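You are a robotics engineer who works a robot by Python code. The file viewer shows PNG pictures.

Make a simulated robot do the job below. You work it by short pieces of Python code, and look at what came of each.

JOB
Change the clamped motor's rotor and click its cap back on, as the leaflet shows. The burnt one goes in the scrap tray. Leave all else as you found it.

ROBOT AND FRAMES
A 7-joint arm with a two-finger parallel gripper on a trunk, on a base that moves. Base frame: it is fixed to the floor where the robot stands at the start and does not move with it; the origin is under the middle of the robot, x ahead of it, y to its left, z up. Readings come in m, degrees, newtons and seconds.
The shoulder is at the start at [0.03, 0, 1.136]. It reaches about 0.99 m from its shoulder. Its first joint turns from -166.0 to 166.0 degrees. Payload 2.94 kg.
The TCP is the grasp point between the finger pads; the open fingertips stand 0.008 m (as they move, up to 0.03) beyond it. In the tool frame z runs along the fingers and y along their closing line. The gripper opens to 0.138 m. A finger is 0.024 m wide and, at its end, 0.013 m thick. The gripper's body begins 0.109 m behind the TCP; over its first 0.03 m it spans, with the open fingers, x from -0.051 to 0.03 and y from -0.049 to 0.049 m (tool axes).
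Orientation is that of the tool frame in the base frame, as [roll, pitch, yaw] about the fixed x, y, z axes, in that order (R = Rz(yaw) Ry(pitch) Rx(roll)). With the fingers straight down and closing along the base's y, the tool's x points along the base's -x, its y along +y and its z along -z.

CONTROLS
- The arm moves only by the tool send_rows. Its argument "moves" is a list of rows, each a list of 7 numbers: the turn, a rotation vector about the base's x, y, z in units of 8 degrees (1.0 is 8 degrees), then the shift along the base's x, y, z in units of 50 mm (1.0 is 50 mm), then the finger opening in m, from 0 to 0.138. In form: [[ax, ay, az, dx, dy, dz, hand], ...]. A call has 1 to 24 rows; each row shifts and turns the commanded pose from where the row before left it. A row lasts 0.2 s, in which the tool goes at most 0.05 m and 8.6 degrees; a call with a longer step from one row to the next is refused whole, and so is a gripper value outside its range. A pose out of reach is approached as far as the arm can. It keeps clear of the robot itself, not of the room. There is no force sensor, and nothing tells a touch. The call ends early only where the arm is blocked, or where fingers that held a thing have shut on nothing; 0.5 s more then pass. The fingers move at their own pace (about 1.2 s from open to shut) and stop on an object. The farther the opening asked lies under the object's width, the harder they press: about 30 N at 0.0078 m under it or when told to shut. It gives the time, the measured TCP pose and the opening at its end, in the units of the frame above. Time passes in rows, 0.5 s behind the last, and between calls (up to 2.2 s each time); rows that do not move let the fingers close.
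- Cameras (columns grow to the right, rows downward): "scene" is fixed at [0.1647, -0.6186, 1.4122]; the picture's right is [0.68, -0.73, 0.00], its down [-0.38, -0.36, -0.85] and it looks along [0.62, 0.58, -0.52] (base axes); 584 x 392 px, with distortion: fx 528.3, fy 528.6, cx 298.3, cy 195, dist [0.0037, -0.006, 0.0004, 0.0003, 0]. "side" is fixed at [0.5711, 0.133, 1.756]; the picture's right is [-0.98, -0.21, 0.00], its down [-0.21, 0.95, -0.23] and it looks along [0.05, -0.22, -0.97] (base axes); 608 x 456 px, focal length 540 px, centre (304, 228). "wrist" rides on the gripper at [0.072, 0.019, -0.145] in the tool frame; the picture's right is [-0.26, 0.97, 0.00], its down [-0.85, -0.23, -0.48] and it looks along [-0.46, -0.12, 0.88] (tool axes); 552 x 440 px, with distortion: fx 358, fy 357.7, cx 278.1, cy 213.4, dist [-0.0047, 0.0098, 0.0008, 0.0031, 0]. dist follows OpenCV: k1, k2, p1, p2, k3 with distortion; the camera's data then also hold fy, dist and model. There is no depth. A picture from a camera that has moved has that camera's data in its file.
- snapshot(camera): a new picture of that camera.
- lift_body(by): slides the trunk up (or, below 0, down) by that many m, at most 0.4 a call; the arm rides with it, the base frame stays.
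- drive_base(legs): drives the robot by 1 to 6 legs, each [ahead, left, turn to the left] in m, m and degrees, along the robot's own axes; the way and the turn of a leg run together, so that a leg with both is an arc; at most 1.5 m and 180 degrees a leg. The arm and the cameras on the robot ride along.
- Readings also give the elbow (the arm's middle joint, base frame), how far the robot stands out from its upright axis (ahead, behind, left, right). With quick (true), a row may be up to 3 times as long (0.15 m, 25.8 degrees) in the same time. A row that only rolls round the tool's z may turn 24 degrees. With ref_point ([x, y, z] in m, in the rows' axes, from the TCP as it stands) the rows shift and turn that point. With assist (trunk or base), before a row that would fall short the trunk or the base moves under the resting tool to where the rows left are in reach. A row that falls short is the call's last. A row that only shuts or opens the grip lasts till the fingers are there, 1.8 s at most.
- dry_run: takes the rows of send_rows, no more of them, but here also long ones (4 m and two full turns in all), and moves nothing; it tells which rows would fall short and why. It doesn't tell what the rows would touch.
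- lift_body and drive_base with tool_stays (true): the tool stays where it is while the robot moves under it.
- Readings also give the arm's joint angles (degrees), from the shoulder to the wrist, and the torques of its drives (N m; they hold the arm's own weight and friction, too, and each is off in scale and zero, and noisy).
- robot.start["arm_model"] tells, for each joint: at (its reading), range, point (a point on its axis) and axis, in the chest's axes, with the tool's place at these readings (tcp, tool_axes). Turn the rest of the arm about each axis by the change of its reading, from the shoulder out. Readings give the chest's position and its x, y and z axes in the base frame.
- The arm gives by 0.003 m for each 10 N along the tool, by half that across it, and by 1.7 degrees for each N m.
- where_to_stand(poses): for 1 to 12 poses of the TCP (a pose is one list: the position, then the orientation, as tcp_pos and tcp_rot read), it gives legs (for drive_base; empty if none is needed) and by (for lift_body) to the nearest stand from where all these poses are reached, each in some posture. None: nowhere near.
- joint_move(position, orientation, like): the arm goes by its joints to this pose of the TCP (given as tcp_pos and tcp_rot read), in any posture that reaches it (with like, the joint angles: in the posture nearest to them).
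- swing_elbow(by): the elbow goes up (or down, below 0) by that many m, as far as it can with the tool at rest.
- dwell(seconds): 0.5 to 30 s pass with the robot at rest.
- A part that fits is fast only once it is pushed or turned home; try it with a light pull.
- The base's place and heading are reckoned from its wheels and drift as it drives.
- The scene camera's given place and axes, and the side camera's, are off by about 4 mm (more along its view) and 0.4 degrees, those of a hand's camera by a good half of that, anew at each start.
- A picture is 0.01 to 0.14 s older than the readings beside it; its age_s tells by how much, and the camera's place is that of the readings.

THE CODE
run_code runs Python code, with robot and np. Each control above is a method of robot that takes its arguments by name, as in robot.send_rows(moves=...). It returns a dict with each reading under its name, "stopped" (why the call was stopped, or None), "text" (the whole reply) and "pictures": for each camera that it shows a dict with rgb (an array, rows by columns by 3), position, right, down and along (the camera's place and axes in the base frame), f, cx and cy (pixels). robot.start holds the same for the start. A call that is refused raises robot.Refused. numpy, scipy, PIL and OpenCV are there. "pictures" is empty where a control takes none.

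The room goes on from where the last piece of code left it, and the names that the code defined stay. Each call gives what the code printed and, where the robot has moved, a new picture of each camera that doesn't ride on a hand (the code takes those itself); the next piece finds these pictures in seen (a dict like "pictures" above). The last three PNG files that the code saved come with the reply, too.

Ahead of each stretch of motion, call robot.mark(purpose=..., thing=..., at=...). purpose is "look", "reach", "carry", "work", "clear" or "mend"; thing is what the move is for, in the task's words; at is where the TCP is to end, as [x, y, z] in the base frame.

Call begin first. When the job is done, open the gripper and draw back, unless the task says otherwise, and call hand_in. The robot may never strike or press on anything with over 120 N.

Request:
begin()

```text
The code runs in /workdir/runs/start0.
time: 0.0
tcp_pos: [0.3511, -0.3029, 1.1151]
tcp_rot: [179.9, 0.0, 179.9]
grip_width: 0.1379
joint angles: [47.3, 11.3, 4.7, 100.1, -1.0, 68.7, -42.3]
joint torques: [-1.06, -12.65, 0.41, -7.44, -0.03, 0.17, -0.27]
elbow: [0.1023, -0.0729, 1.483]
trunk travel left (down, up): [-0.356, 0.097]
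robot x, y, heading: [0.0006, -0.0009, 0.1]
stands out: [0.403, 0.283, 0.283, 0.396]
chest position: [-0.0005, 0.0005, 1.1358]
chest axes: [[1.0, 0.0, 0.0], [0.0, 1.0, 0.0], [0.0, 0.0, 1.0]]
at 0 s; pictures: scene, side
```

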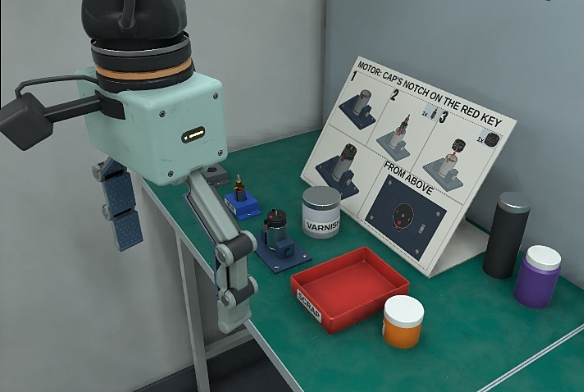

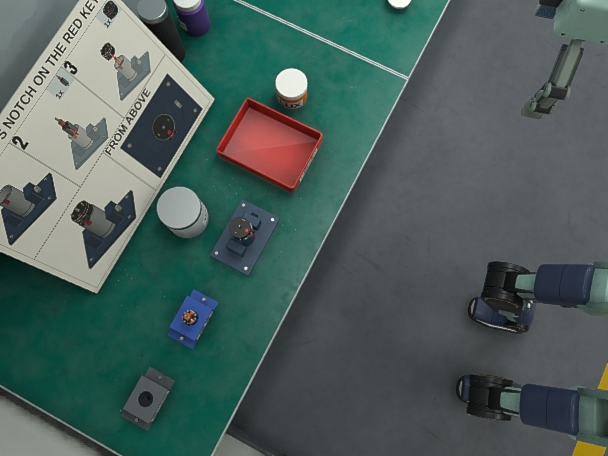

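```python
import cv2, os
from PIL import Image
print(robot.start.keys())
for k,v in robot.start.items():
    if k!='pictures': print(k, v)
P=robot.start['pictures']
for k,v in P.items():
    print(k,{a:b for a,b in v.items() if a!='rgb'})
def crop(p,box,s,name):
    im=Image.fromarray(p['rgb'] if isinstance(p,dict) else p).crop(box)
    im=im.resize((int(im.width*s),int(im.height*s)),Image.LANCZOS); im.save(name)
crop(P['scene'],(290,45,530,285),4.5,'a.png')
crop(P['side'],(0,0,230,300),4,'b.png')
w=robot.snapshot(camera='wrist')
print(w['text'])
crop(w['pictures']['wrist'],(0,0,552,440),2,'c.png')
```

```text
dict_keys(['stopped', 'text', 'time', 'tcp_pos', 'tcp_rot', 'grip_width', 'joint angles', 'joint torques', 'elbow', 'trunk travel left (down, up)', 'robot x, y, heading', 'stands out', 'chest position', 'chest axes', 'pictures', 'arm_model'])
stopped None
text time: 0.0
tcp_pos: [0.3511, -0.3029, 1.1151]
tcp_rot: [179.9, 0.0, 179.9]
grip_width: 0.1379
joint angles: [47.3, 11.3, 4.7, 100.1, -1.0, 68.7, -42.3]
joint torques: [-1.06, -12.65, 0.41, -7.44, -0.03, 0.17, -0.27]
elbow: [0.1023, -0.0729, 1.483]
trunk travel left (down, up): [-0.356, 0.097]
robot x, y, heading: [0.0006, -0.0009, 0.1]
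stands out: [0.403, 0.283, 0.283, 0.396]
chest position: [-0.0005, 0.0005, 1.1358]
chest axes: [[1.0, 0.0, 0.0], [0.0, 1.0, 0.0], [0.0, 0.0, 1.0]]
time 0.0
tcp_pos [0.3511, -0.3029, 1.1151]
tcp_rot [179.9, 0.0, 179.9]
grip_width 0.1379
joint angles [47.3, 11.3, 4.7, 100.1, -1.0, 68.7, -42.3]
joint torques [-1.06, -12.65, 0.41, -7.44, -0.03, 0.17, -0.27]
elbow [0.1023, -0.0729, 1.483]
trunk travel left (down, up) [-0.356, 0.097]
robot x, y, heading [0.0006, -0.0009, 0.1]
stands out [0.403, 0.283, 0.283, 0.396]
chest position [-0.0005, 0.0005, 1.1358]
chest axes [[1.0, 0.0, 0.0], [0.0, 1.0, 0.0], [0.0, 0.0, 1.0]]
arm_model {'at': [47.29, 11.28, 4.68, 100.08, -0.98, 68.68, -42.35], 'range': [[-164.0, 164.0], [-84.0, 118.0], [-147.0, 147.0], [2.0, 147.0], [-164.0, 164.0], [-115.0, 115.0], [-172.0, 172.0]], 'point': [[0.03, 0.0, -0.14], [0.03, 0.0, 0.0], [0.0443, -0.0155, 0.1059], [0.1025, -0.0744, 0.3464], [0.1884, -0.1535, 0.3375], [0.3523, -0.3028, 0.251], [0.3523, -0.3028, 0.181]], 'axis': [[0.0, 0.0, -1.0], [0.7348, 0.6783, 0.0], [0.1327, -0.1437, 0.9807], [0.6781, 0.7348, 0.0159], [0.6885, -0.6275, -0.3636], [0.6736, 0.7391, 0.0001], [0.0, 0.0001, -1.0]], 'slides': [False, False, False, False, False, False, False], 'tcp': [0.3523, -0.3028, -0.021], 'tool_axes': [[-1.0, 0.0, 0.0], [0.0, 1.0, 0.0001], [0.0, 0.0001, -1.0]]}
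scene {'position': array([ 0.1647, -0.6186,  1.4122]), 'right': array([ 0.6827, -0.7307,  0.    ]), 'down': array([-0.3812, -0.3562, -0.8531]), 'along': array([ 0.6233,  0.5825, -0.5217]), 'f': 528.3, 'cx': 298.3, 'cy': 195.0, 'fy': 528.6, 'dist': array([ 0.0037, -0.006 ,  0.0004,  0.0003,  0.    ]), 'model': 'radial', 'age_s': 0.036}
wrist {'position': array([ 0.2804, -0.2845,  1.2609]), 'right': array([0.262 , 0.9651, 0.0021]), 'down': array([ 0.8482, -0.2313,  0.4766]), 'along': array([ 0.4604, -0.1231, -0.8791]), 'f': 358.0, 'cx': 278.1, 'cy': 213.4, 'fy': 357.7, 'dist': array([-0.0047,  0.0098,  0.0008,  0.0031,  0.    ]), 'model': 'radial', 'age_s': 0.049}
side {'position': array([0.5711, 0.133 , 1.756 ]), 'right': array([-0.9771, -0.2129,  0.    ]), 'down': array([-0.2074,  0.9518, -0.2261]), 'along': array([ 0.0481, -0.2209, -0.9741]), 'f': 540.3, 'cx': 304.0, 'cy': 228.0, 'age_s': 0.027}
taken
at 0 s; pictures: a.png, b.png, c.png
```

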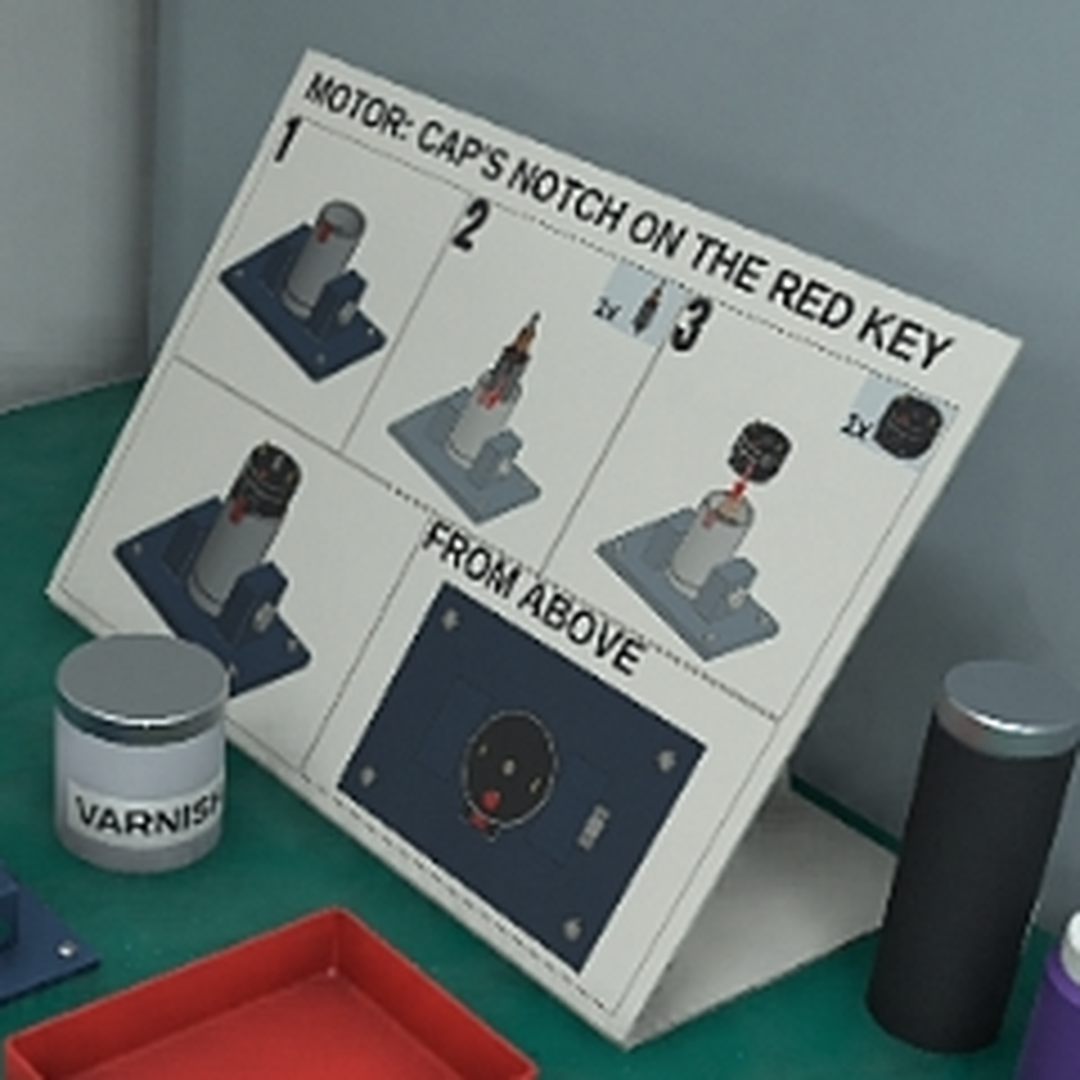

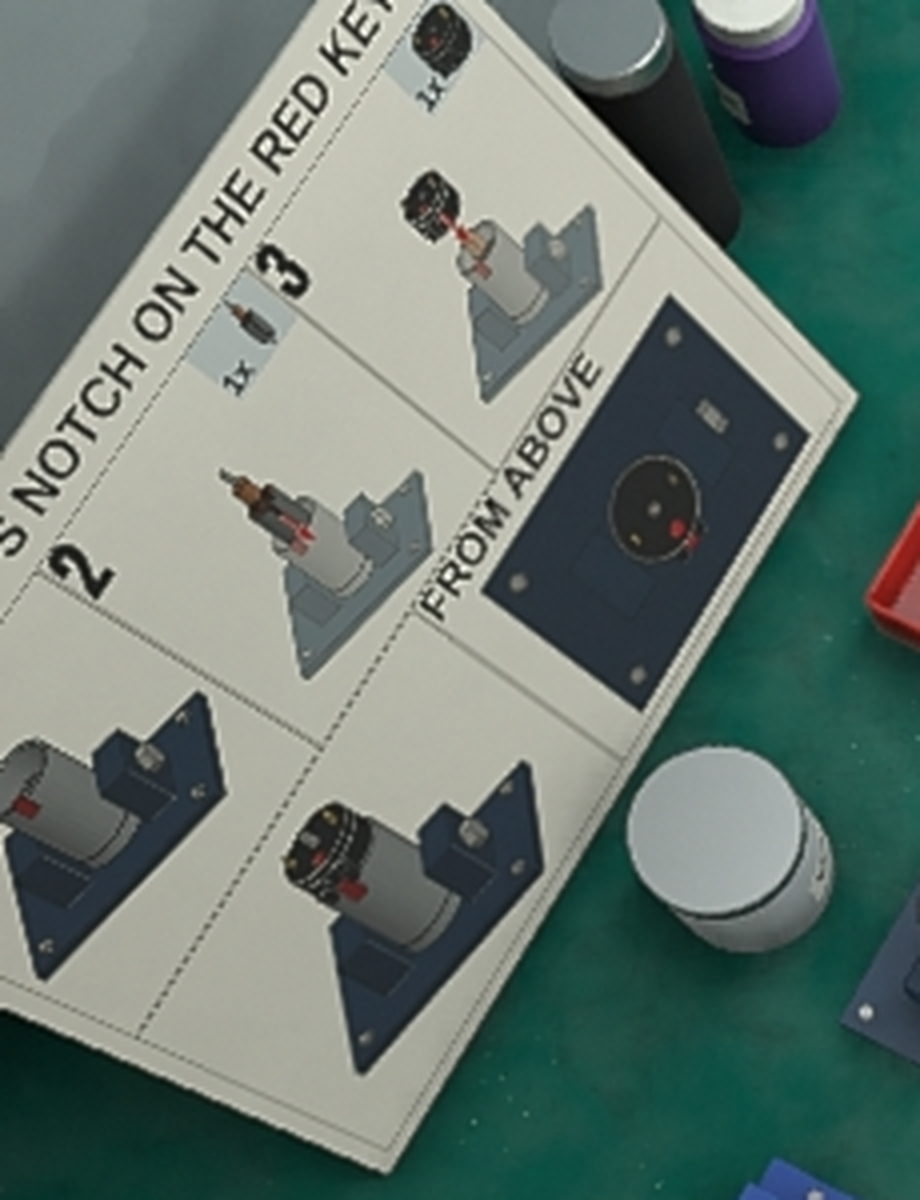

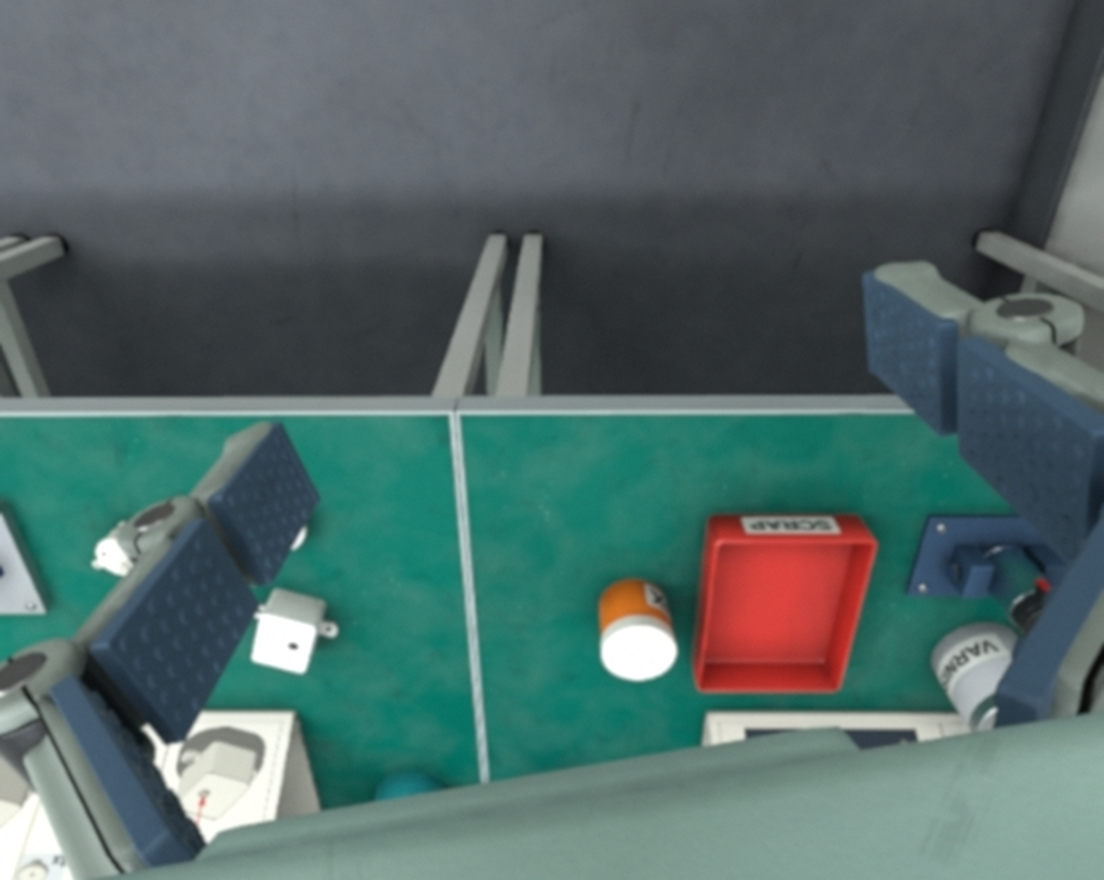

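```python
def snap(cam,n=1):
    ps=[robot.snapshot(camera=cam)['pictures'][cam] for i in range(n)]
    p=dict(ps[-1]); p['fl']=np.mean([q['rgb'].astype(float) for q in ps],0); p['rgb']=np.clip(p['fl']+.5,0,255).astype(np.uint8)
    return p
sc0=snap('scene',8); sd0=snap('side',8); wr0=snap('wrist',4)
print(np.abs(sc0['fl']-P['scene']['rgb']).mean())
from PIL import ImageDraw
def zoom(p,box,s,name=None,gamma=1.0,grid=10,pts=None,interp=Image.BICUBIC):
    a=p['fl'] if 'fl' in p else p['rgb'].astype(float)
    a=(255*(a/255)**gamma).clip(0,255).astype(np.uint8)
    im=Image.fromarray(a).crop(box)
    im=im.resize((int(im.width*s),int(im.height*s)),interp)
    d=ImageDraw.Draw(im)
    if grid:
        for x in range(-(-box[0]//grid)*grid,box[2],grid):
            X=(x-box[0]+.5)*s; d.line([X,0,X,8],fill='yellow'); d.text((X+2,8),str(x),fill='yellow')
        for y in range(-(-box[1]//grid)*grid,box[3],grid):
            Y=(y-box[1]+.5)*s; d.line([0,Y,8,Y],fill='yellow'); d.text((10,Y-4),str(y),fill='yellow')
    if pts is not None:
        for q in pts:
            X=(q[0]-box[0]+.5)*s;Y=(q[1]-box[1]+.5)*s
            d.ellipse([X-1,Y-1,X+1,Y+1],fill='cyan')
    if name: im.save(name)
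    return im
zoom(sc0,(195,155,325,285),8,'a.png',0.7)
zoom(sd0,(200,190,290,285),10,'b.png',0.7)
zoom(sd0,(110,280,230,440),7,'c.png',0.7)
```

```text
0.6617138721927127
at 0 s; pictures: a.png, b.png, c.png
```

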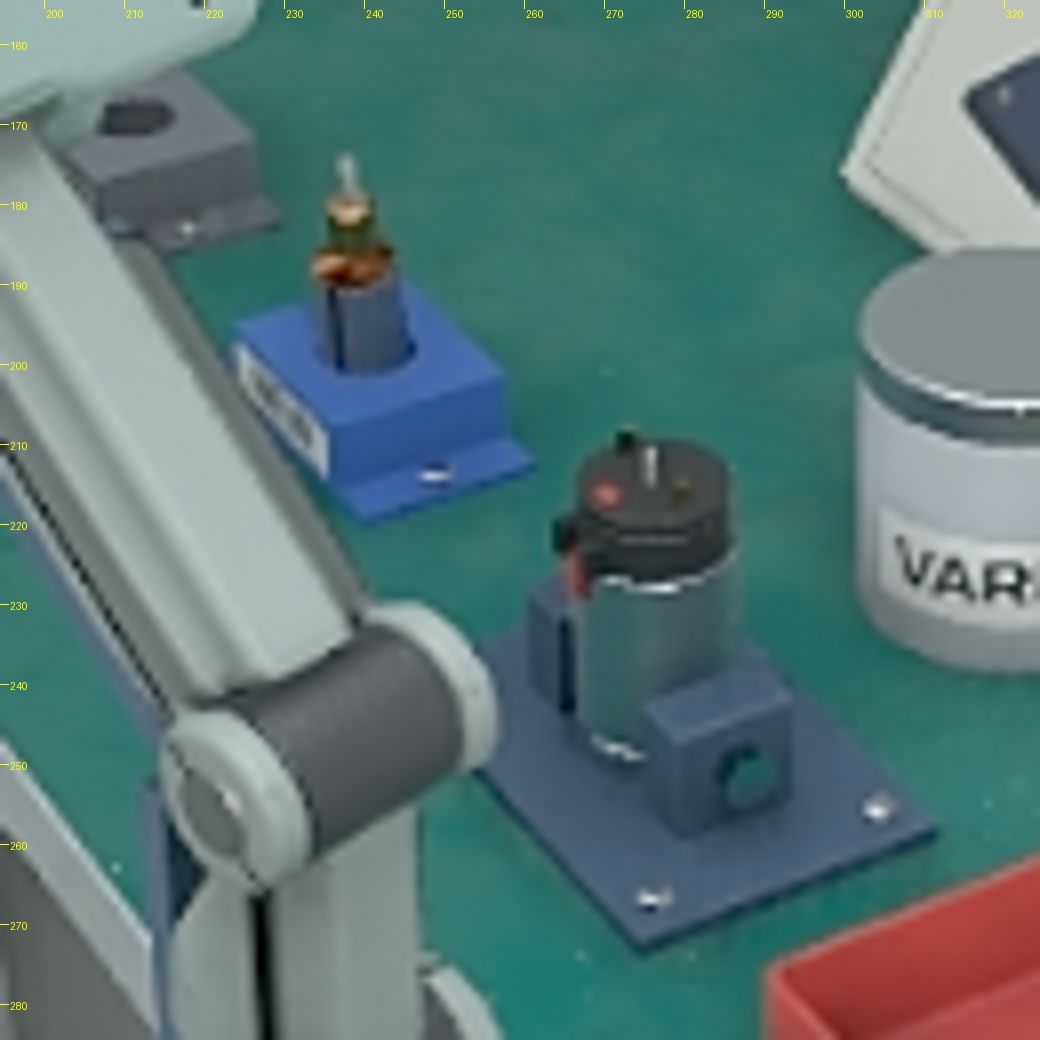

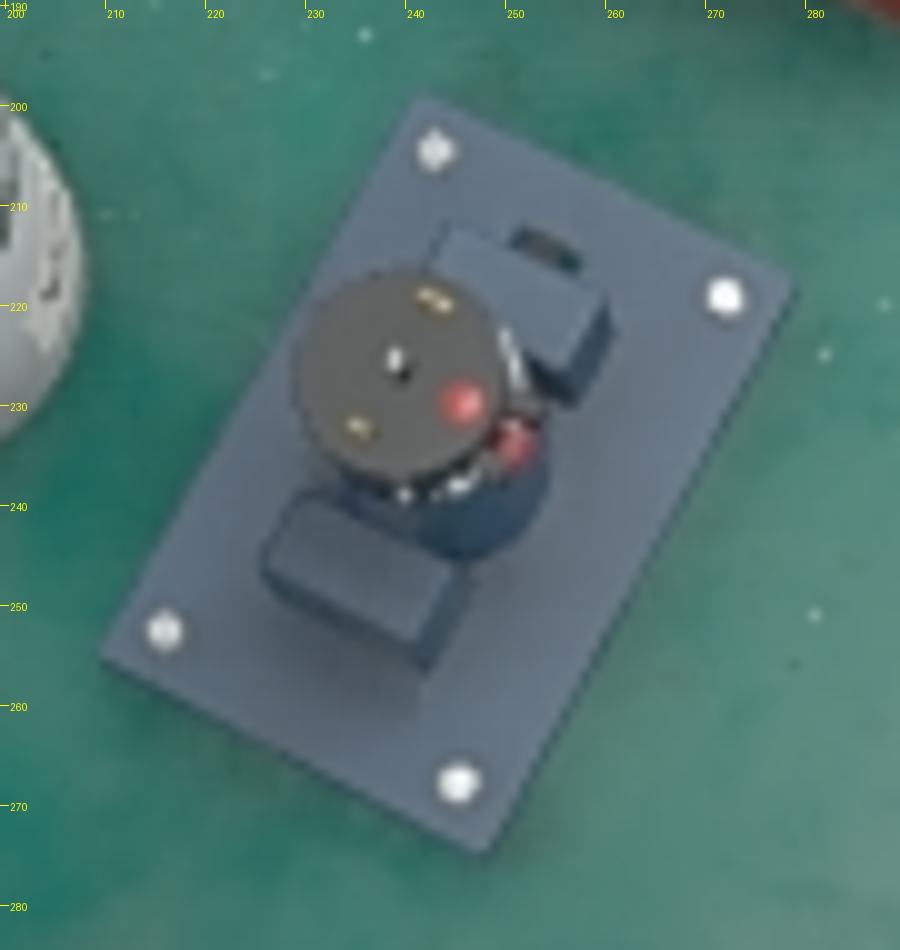

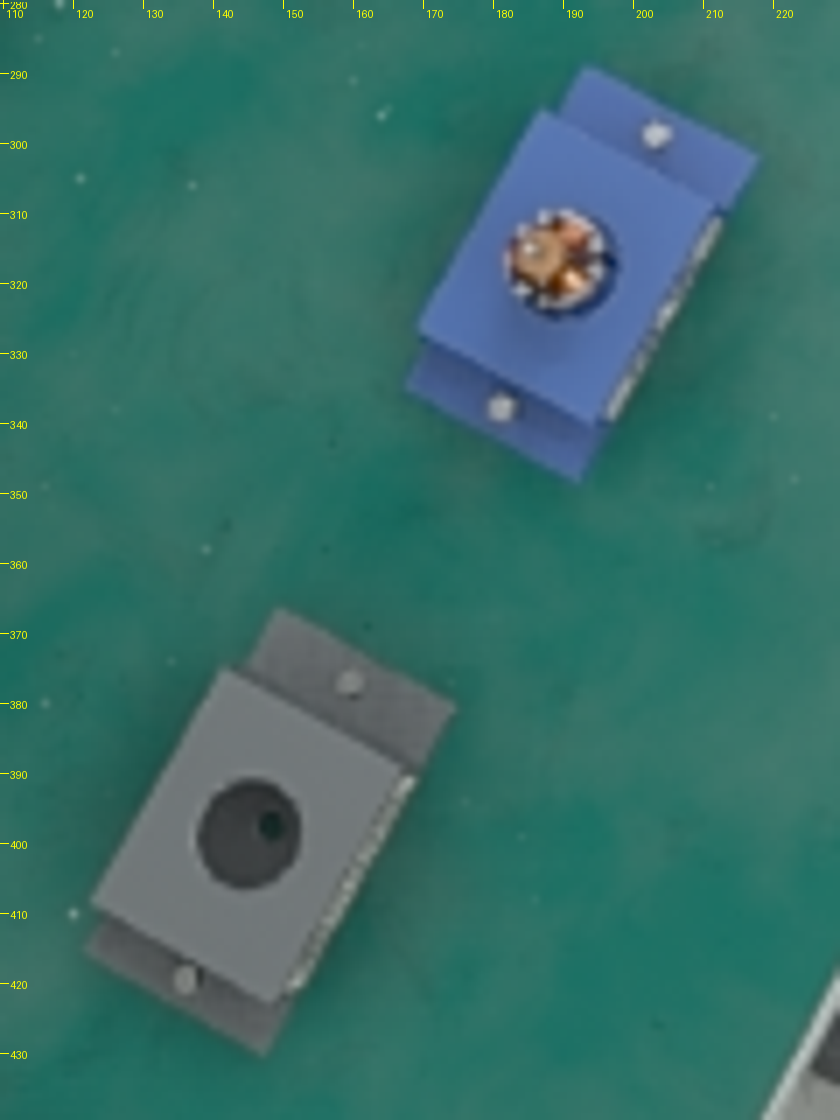

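```python
from scipy.spatial.transform import Rotation as Rot
from scipy.optimize import least_squares
np.set_printoptions(precision=4,suppress=True,linewidth=150)
def KD(p):
    K=np.array([[p['f'],0,p['cx']],[0,p.get('fy',p['f']),p['cy']],[0,0,1.]])
    return K,np.array(p.get('dist',np.zeros(5)),float)
def Rc(p):
    M=np.array([p['right'],p['down'],p['along']],float); u,s,vt=np.linalg.svd(M); return u@vt
def ray(p,uv):
    K,D=KD(p); n=cv2.undistortPoints(np.array([[uv]],float),K,D)[0,0]
    d=Rc(p).T@np.array([n[0],n[1],1]); return np.array(p['position'],float),d/np.linalg.norm(d)
def proj(p,X):
    K,D=KD(p); X=np.atleast_2d(np.array(X,float)); Xc=(X-p['position'])@Rc(p).T
    return cv2.projectPoints(Xc,np.zeros(3),np.zeros(3),K,D)[0][:,0]
def onz(p,uv,z):
    o,d=ray(p,uv); return o+d*(z-o[2])/d[2]
def tri(*obs):
    A=np.zeros((3,3));b=np.zeros(3)
    for p,uv in obs:
        o,d=ray(p,uv); M=np.eye(3)-np.outer(d,d); A+=M;b+=M@o
    X=np.linalg.solve(A,b)
    return X,[np.round(proj(p,X)[0]-uv,2) for p,uv in obs]
def z2(box,s,X,Y): return (box[0]+X/s-.5, box[1]+Y/s-.5)
A=lambda X,Y:z2((195,155),8,X,Y); B=lambda X,Y:z2((200,190),10,X,Y); C=lambda X,Y:z2((110,280),7,X,Y)
pairs={'bolt nr':(A(654,898),B(725,297)),'bolt fr':(A(877,808),B(435,150)),'shaft tip':(A(650,450),B(394,356)),'dot':(A(607,494),B(462,403)),
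'plate nr':(A(643,942),B(797,283)),'plate fr':(A(937,823),B(422,90)),'key':(A(575,572),B(513,445)),
'new tip':(A(346,157),C(531,249)),'blue bolt':(A(435,473),C(657,134)),'blue top nr':(A(330,425),C(721,205)),'blue top fr':(A(503,372),C(541,110)),'blue top nl':(A(234,326),C(600,424)),
'grey hole':(A(137,117),C(249,834)),'grey bolt':(A(187,229),C(349,682))}
for k,(a,b) in pairs.items(): print(k,*tri((sc0,a),(sd0,b)))
zoom(sc0,(280,235,430,345),7,'a.png',0.8)
zoom(sd0,(205,60,335,200),7,'b.png',0.8)
zoom(wr0,(440,240,552,370),8,'c.png',0.8)
```

```text
bolt nr [ 0.6777 -0.0852  0.81  ] [array([-0.02,  0.01]), array([-0.01, -0.01])]
bolt fr [ 0.7351 -0.1005  0.8108] [array([ 0.08, -0.03]), array([0.06, 0.07])]
shaft tip [ 0.7193 -0.0449  0.8917] [array([ 0.07, -0.02]), array([0.05, 0.06])]
dot [ 0.7082 -0.0415  0.8835] [array([-0.18,  0.06]), array([-0.14, -0.15])]
plate nr [ 0.6666 -0.0916  0.8074] [array([-0.49,  0.16]), array([-0.35, -0.37])]
plate fr [ 0.7413 -0.1121  0.8087] [array([-0.44,  0.16]), array([-0.31, -0.36])]
key [ 0.7003 -0.0395  0.8655] [array([ 0.19, -0.06]), array([0.14, 0.15])]
new tip [0.7686 0.115  0.8859] [array([-0.06,  0.02]), array([-0.06, -0.06])]
blue bolt [0.7624 0.0796 0.8086] [array([ 0.16, -0.05]), array([0.14, 0.15])]
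blue top nr [0.7395 0.0937 0.8277] [array([-0.15,  0.04]), array([-0.13, -0.13])]
blue top fr [0.7883 0.0808 0.8269] [array([ 0.01, -0.  ]), array([0.01, 0.01])]
blue top nl [0.7552 0.1504 0.8265] [array([-0.2 ,  0.06]), array([-0.19, -0.19])]
grey hole [0.8111 0.2595 0.8267] [array([-0.02,  0.01]), array([-0.02, -0.02])]
grey bolt [0.8005 0.2238 0.8085] [array([ 0.7 , -0.19]), array([0.68, 0.68])]
at 0 s; pictures: a.png, b.png, c.png
```

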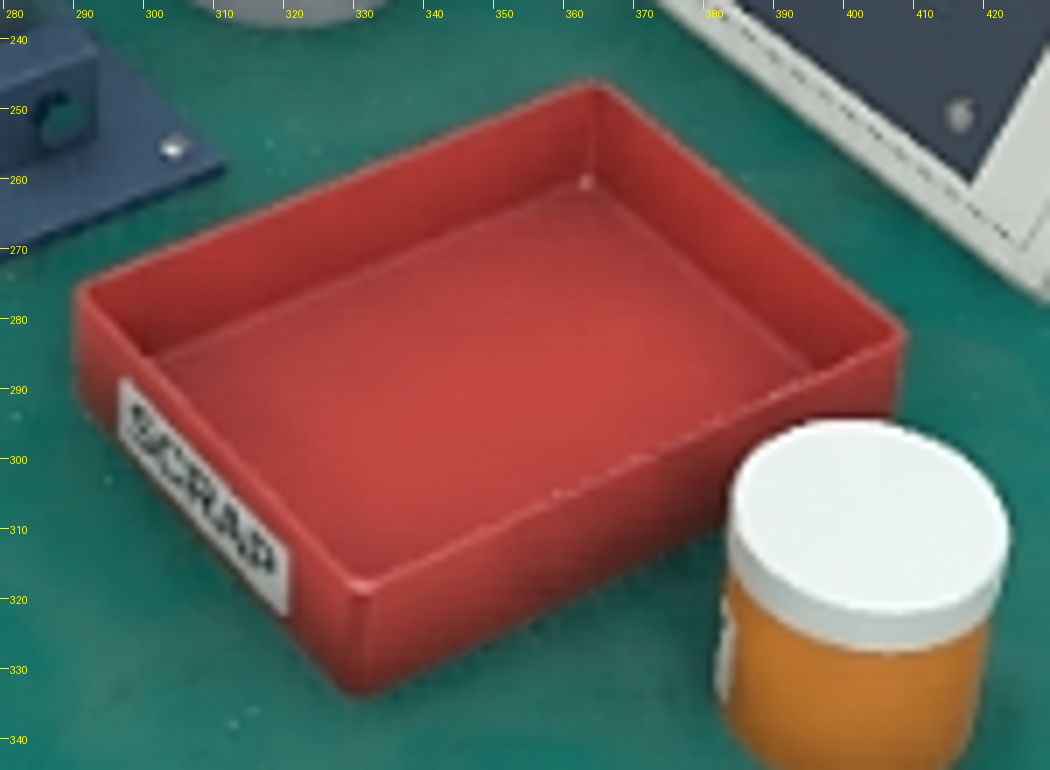

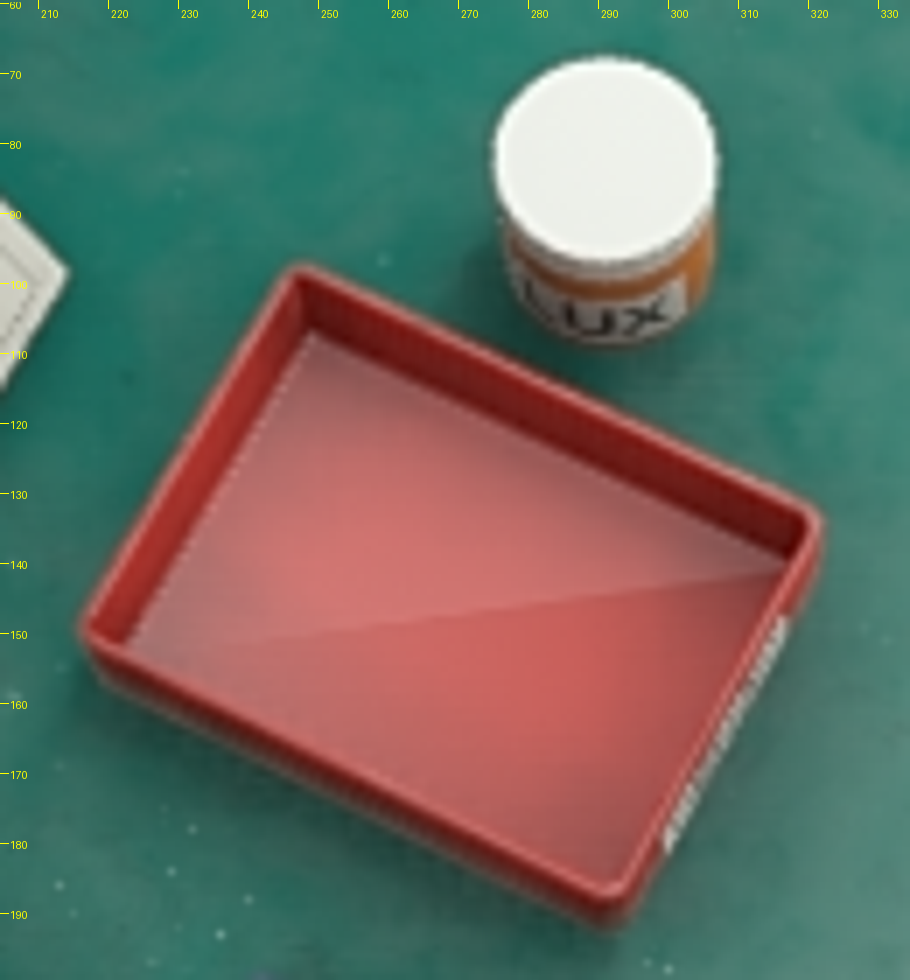

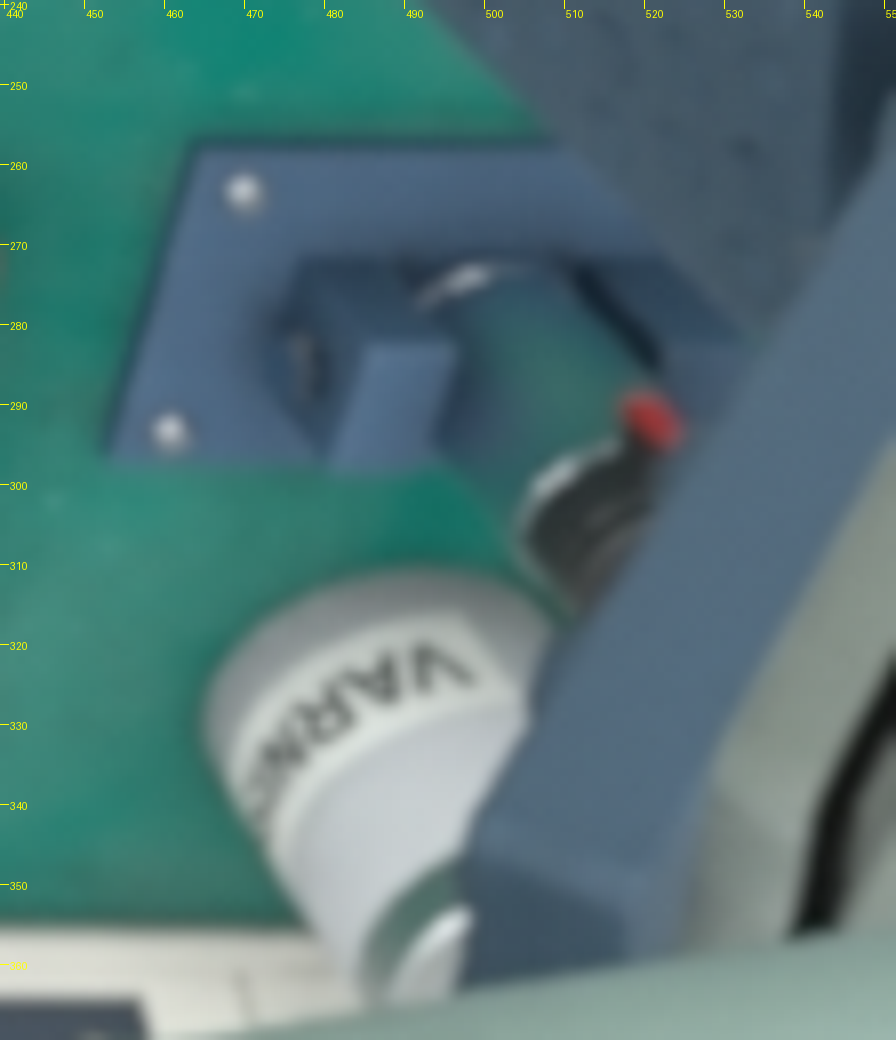

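```python
A2=lambda X,Y:z2((280,235),7,X,Y); B2=lambda X,Y:z2((205,60),7,X,Y); W=lambda X,Y:z2((440,240),8,X,Y)
for k,(a,b) in {'tray nl':(A2(78,290),B2(615,897)),'tray nr':(A2(360,588),B2(820,518)),'tray fr':(A2(905,333),B2(298,268)),'tray fl':(A2(595,82),B2(84,630)),
 'leaf br':((429,277.5),(214,99)),'leaf bl':((300,176),(97,293)),'varn top':((322,197),(179,207.5)),'flux top':(A2(868,515),B2(605,160))}.items(): print(k,*tri((sc0,a),(sd0,b)))
print(tri((sc0,A(654,898)),(sd0,B(725,297)),(wr0,W(244,192))))
print(tri((sc0,A(877,808)),(sd0,B(435,150)),(wr0,W(170,432))))
print(onz(wr0,W(244,192),.81),onz(wr0,W(170,432),.81))
bolts=[onz(sd0,B(*q),.8103) for q in [(725,297),(435,150),(165,630),(458,783)]]
print(np.array(bolts),np.mean(bolts,0))
for i in range(4):
    d=bolts[(i+1)%4]-bolts[i]; print(np.linalg.norm(d),np.degrees(np.arctan2(d[1],d[0])))
# cap top
for q in [(293,375),(505,375),(399,267),(399,481)]: print(onz(sd0,B(*q),.883))
# leaflet top corners: plane through the bottom edge
for uv in [(358,56),(517,120)]:
    print([onz(sc0,uv,z) for z in (0.95,1.0,1.05)])
print(onz(sd0,(409,77),.803),onz(sd0,(211,455),.803))
print(robot.where_to_stand(poses=[[0.719,-0.045,0.87,180,0,165],[0.719,-0.045,0.98,180,0,165],[0.7686,0.115,0.86,180,0,165],[0.7686,0.115,0.96,180,0,165],[0.71,-0.2,0.84,180,0,165]])['text'])
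print(robot.where_to_stand(poses=[[0.811,0.26,0.85,180,0,165],[0.811,0.26,0.93,180,0,165]])['text'])
```

```text
tray nl [ 0.6531 -0.1435  0.8371] [array([-0.53,  0.18]), array([-0.35, -0.39])]
tray nr [ 0.6236 -0.2556  0.8368] [array([-0.72,  0.26]), array([-0.41, -0.49])]
tray fr [ 0.7733 -0.2958  0.8373] [array([-0.98,  0.43]), array([-0.55, -0.8 ])]
tray fl [ 0.8025 -0.1844  0.8376] [array([-0.44,  0.19]), array([-0.3 , -0.39])]
leaf br [ 0.8426 -0.296   0.8038] [array([-1.31,  0.58]), array([-0.76, -1.12])]
leaf bl [0.9476 0.1089 0.8098] [array([-0.42,  0.16]), array([-0.41, -0.44])]
varn top [ 0.8298 -0.0576  0.8755] [array([-0.84,  0.34]), array([-0.68, -0.81])]
flux top [ 0.6979 -0.3333  0.8566] [array([-0.88,  0.37]), array([-0.45, -0.65])]
(array([ 0.6779, -0.0852,  0.8106]), [array([ 0.06, -0.32]), array([-0.12, -0.15]), array([-0.14, -0.51])])
(array([ 0.7352, -0.1007,  0.8113]), [array([ 0.22, -0.25]), array([-0.02, -0.14]), array([ 0.08, -0.49])])
[ 0.6795 -0.0848  0.81  ] [ 0.7376 -0.1003  0.81  ]
[[ 0.6777 -0.0851  0.8103]
 [ 0.7353 -0.1007  0.8103]
 [ 0.7612 -0.0045  0.8103]
 [ 0.7038  0.0111  0.8103]] [ 0.7195 -0.0448  0.8103]
0.059714993010962295 -15.124185869949232
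0.09963717810949516 74.95878923420834
0.05948987564248041 164.80350258967906
0.09971218705586031 -105.17065549428094
[ 0.7365 -0.0401  0.883 ]
[ 0.7021 -0.0476  0.883 ]
[ 0.7238 -0.0618  0.883 ]
[ 0.715  -0.0264  0.883 ]
[array([1.4092, 0.304 , 0.95  ]), array([1.2746, 0.2042, 1.    ]), array([1.1399, 0.1044, 1.05  ])]
[array([ 1.2719, -0.2371,  0.95  ]), array([ 1.1521, -0.2783,  1.    ]), array([ 1.0323, -0.3196,  1.05  ])]
[ 0.4834 -0.4197  0.803 ] [0.6862 0.3252 0.803 ]
legs: [[0.225, 0.0, 0.0]]
by: 0.0
legs: [[0.225, 0.15, 0.0]]
by: 0.0
at 0 s; pictures: scene, side
```

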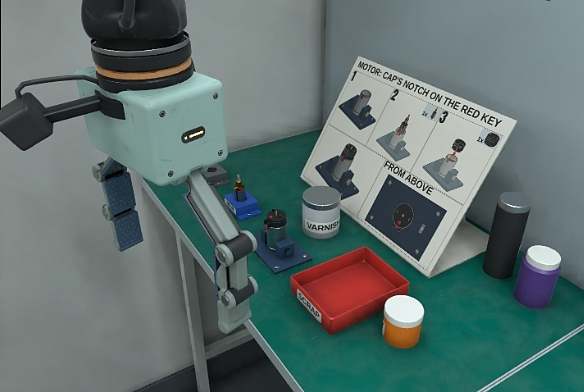

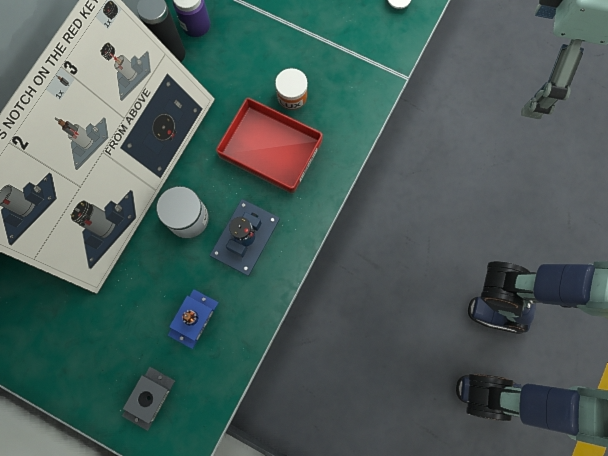

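```python
robot.mark(purpose='reach',thing="motor's cap",at=[0.719,-0.045,0.90])
r=robot.drive_base(legs=[[0.2,0,0]]); print(r['text'])
LOG=[]
def look(tag,n=4,cams=('wrist','scene','side')):
    d={c:snap(c,n) for c in cams}; d['tag']=tag
    d['r']={k:v for k,v in r.items() if k!='pictures'}; LOG.append(d); return d
L1=look('after drive')
zoom(L1['wrist'],(0,0,552,440),2,'c.png',0.9,grid=50)
print(robot.snapshot(camera='wrist').keys())
print({a:b for a,b in L1['wrist'].items() if a not in('rgb','fl')})
```

```text
time: 1.8
tcp_pos: [0.5568, -0.3016, 1.1149]
tcp_rot: [179.9, 0.0, 179.9]
grip_width: 0.1379
joint angles: [47.3, 11.3, 4.7, 100.1, -1.0, 68.7, -42.3]
joint torques: [-1.16, -12.92, 0.44, -7.48, -0.03, 0.08, -0.28]
elbow: [0.3087, -0.0748, 1.482]
trunk travel left (down, up): [-0.356, 0.097]
robot x, y, heading: [0.2066, -0.0013, 0.1]
stands out: [0.403, 0.283, 0.283, 0.396]
chest position: [0.2047, -0.0008, 1.1366]
chest axes: [[1.0, 0.0007, -0.0002], [-0.0007, 1.0, 0.0], [0.0002, 0.0, 1.0]]
dict_keys(['stopped', 'text', 'taken', 'pictures'])
{'position': array([ 0.4862, -0.2841,  1.2602]), 'right': array([0.2609, 0.9653, 0.0001]), 'down': array([ 0.8487, -0.2295,  0.4765]), 'along': array([ 0.4599, -0.1243, -0.8792]), 'f': 358.0, 'cx': 278.1, 'cy': 213.4, 'fy': 357.7, 'dist': array([-0.0047,  0.0098,  0.0008,  0.0031,  0.    ]), 'model': 'radial', 'age_s': 0.023}
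at 2 s; pictures: scene, side, c.png
```

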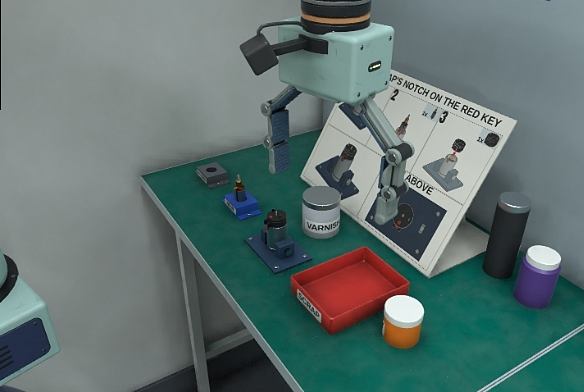

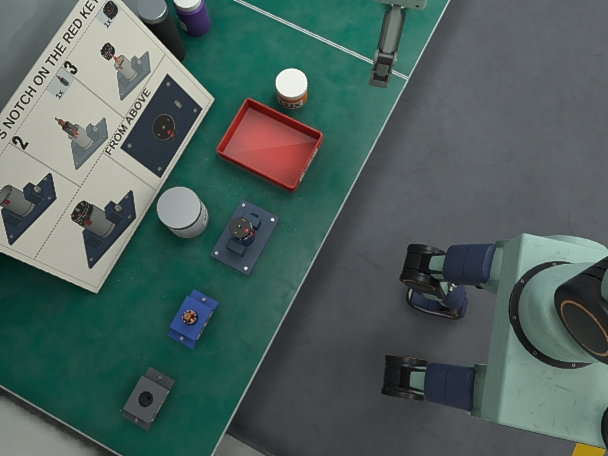

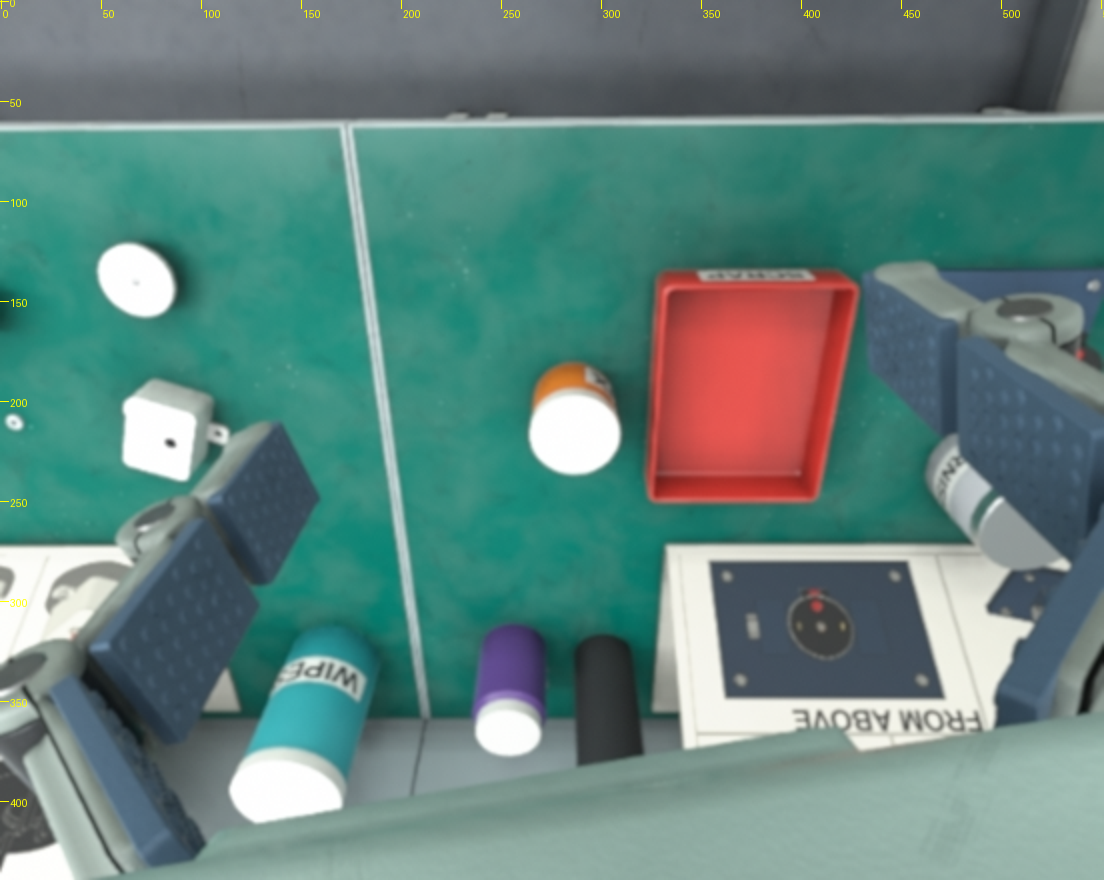

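```python
def Rrpy(e): return Rot.from_euler('xyz',e,degrees=True)
cmd={'p':np.array(r['tcp_pos'],float),'R':Rrpy(r['tcp_rot']),'g':0.138}
def plan(wps,vmax=0.04,wmax=7.0,nmin=2,rnd=0.0):
    """wps: list of (pos, rpy or None, grip or None); eased rows through the way points"""
    ps=[cmd['p']];Rs=[cmd['R']];gs=[cmd['g']]
    for p,e,g in wps:
        ps.append(np.array(p,float)); Rs.append(Rs[-1] if e is None else (e if isinstance(e,Rot) else Rrpy(e))); gs.append(gs[-1] if g is None else g)
    c=[max(np.linalg.norm(ps[i+1]-ps[i])/vmax,np.degrees((Rs[i+1]*Rs[i].inv()).magnitude())/wmax,1e-6) for i in range(len(wps))]
    S=np.r_[0,np.cumsum(c)]; n=max(nmin,1)
    while True:
        w=np.array([min(1,(i+.7)/2,(n-i-.3)/2) for i in range(n)])
        if w.sum()>=S[-1]: break
        n+=1
    s=np.cumsum(w)/w.sum()*S[-1]; out=[]
    for x in s:
        i=min(np.searchsorted(S,x-1e-12)-1,len(c)-1); i=max(i,0); t=min((x-S[i])/c[i],1)
        out.append((ps[i]+t*(ps[i+1]-ps[i]),Rot.from_rotvec(t*(Rs[i+1]*Rs[i].inv()).as_rotvec())*Rs[i],gs[i]+t*(gs[i+1]-gs[i])))
    return out
def rows_of(tr):
    p,R=cmd['p'],cmd['R']; rows=[]
    for q,Q,g in tr:
        rows.append([*map(float,np.degrees((Q*R.inv()).as_rotvec())/8),*map(float,(q-p)/.05),float(g)]); p,R=q,Q
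    return rows
def brief(r): print('t',r['time'],'tcp',r['tcp_pos'],r['tcp_rot'],'g',r['grip_width'],'cmd',cmd['p'],'stopped',r['stopped'],'\n  q',r['joint angles'],'tau',r['joint torques'],'chest',r['chest position'])
def run(tr):
    global r
    r=robot.send_rows(moves=rows_of(tr)); cmd.update(p=tr[-1][0],R=tr[-1][1],g=tr[-1][2]); brief(r); return r
def go(wps,**k): return run(plan(wps,**k))
def grip(g): return run([(cmd['p'],cmd['R'],g)])
DOWN=[180,0,165]
tr=plan([([0.7195,-0.0448,0.965],DOWN,0.056)],vmax=0.045)
print(len(tr)); print(robot.dry_run(moves=rows_of(tr))['text'])
run(tr); print(r['text'])
L2=look('above cap',6)
zoom(L2['wrist'],(0,0,552,440),2,'c.png',0.9,grid=50)
zoom(L2['scene'],(200,120,340,280),7,'a.png',0.8)
```

```text
10
every row is in reach
t 4.9 tcp [0.7169, -0.0459, 0.9654] [179.9, 0.1, 165.2] g 0.0563 cmd [ 0.7195 -0.0448  0.965 ] stopped None 
  q [13.9, 27.9, 10.9, 103.0, -6.6, 49.7, 14.8] tau [-0.96, -16.52, 1.43, -6.46, 0.0, 0.1, -0.27] chest [0.2051, -0.0007, 1.1366]
time: 4.9
tcp_pos: [0.7169, -0.0459, 0.9654]
tcp_rot: [179.9, 0.1, 165.2]
grip_width: 0.0563
joint angles: [13.9, 27.9, 10.9, 103.0, -6.6, 49.7, 14.8]
joint torques: [-0.96, -16.52, 1.43, -6.46, 0.0, 0.1, -0.27]
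elbow: [0.4278, -0.0433, 1.4388]
joints allow a turn about the tool's z of: [210.0, -230.0]
trunk travel left (down, up): [-0.356, 0.097]
robot x, y, heading: [0.2046, 0.0, -0.3]
stands out: [0.566, 0.283, 0.283, 0.283]
chest position: [0.2051, -0.0007, 1.1366]
chest axes: [[1.0, 0.0007, 0.0001], [-0.0007, 1.0, 0.0], [-0.0001, 0.0, 1.0]]
at 5 s; pictures: scene, side, c.png, a.png
```

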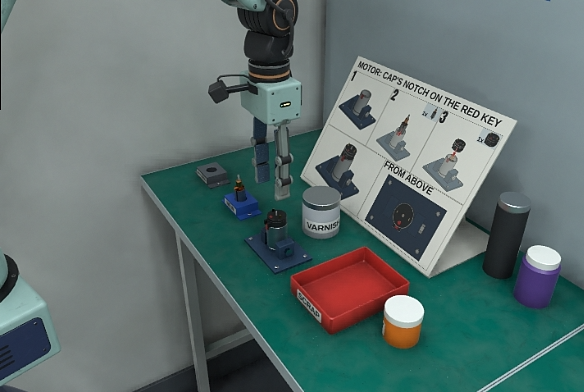

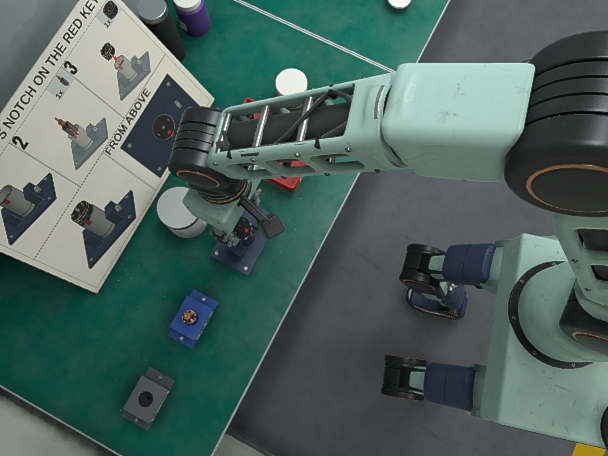

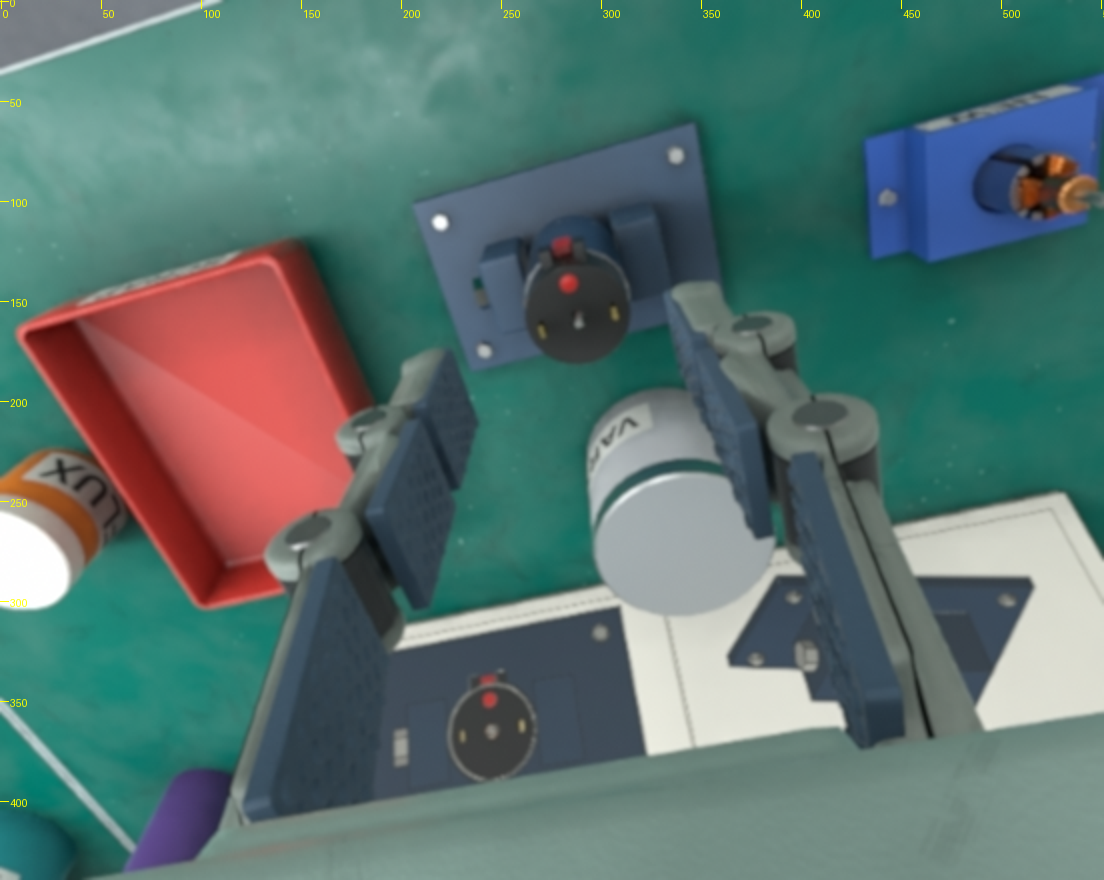

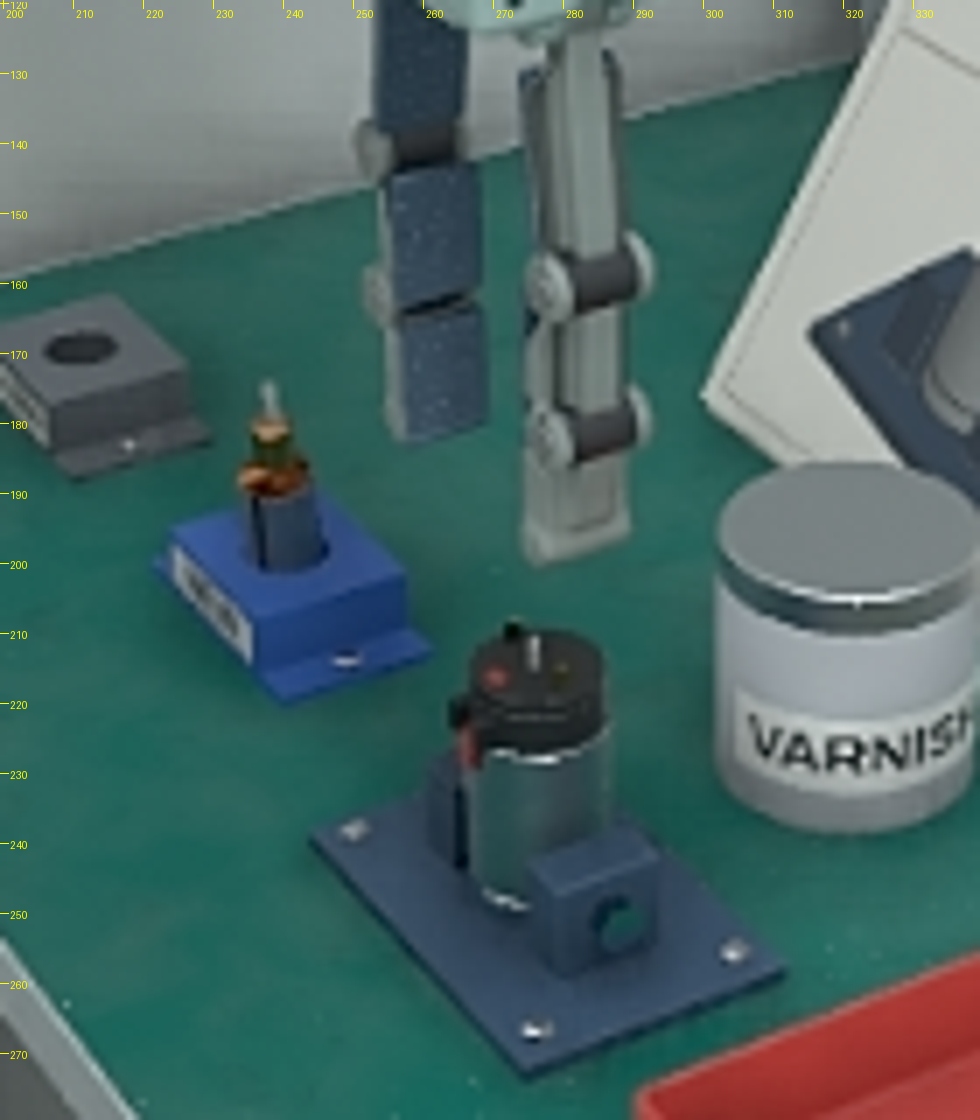

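```python
w2=L2['wrist']
zoom(w2,(200,55,370,195),7,'a.png',0.7)
zoom(w2,(160,165,260,315),7,'b.png',0.7)
zoom(w2,(320,130,420,280),7,'c.png',0.7)
print({a:b for a,b in w2.items() if a not in('rgb','fl')})
```

```text
{'position': array([ 0.6548, -0.0089,  1.112 ]), 'right': array([0.5001, 0.866 , 0.0008]), 'down': array([ 0.7621, -0.4405,  0.4745]), 'along': array([ 0.4112, -0.2367, -0.8803]), 'f': 358.0, 'cx': 278.1, 'cy': 213.4, 'fy': 357.7, 'dist': array([-0.0047,  0.0098,  0.0008,  0.0031,  0.    ]), 'model': 'radial', 'age_s': 0.052}
at 5 s; pictures: a.png, b.png, c.png
```

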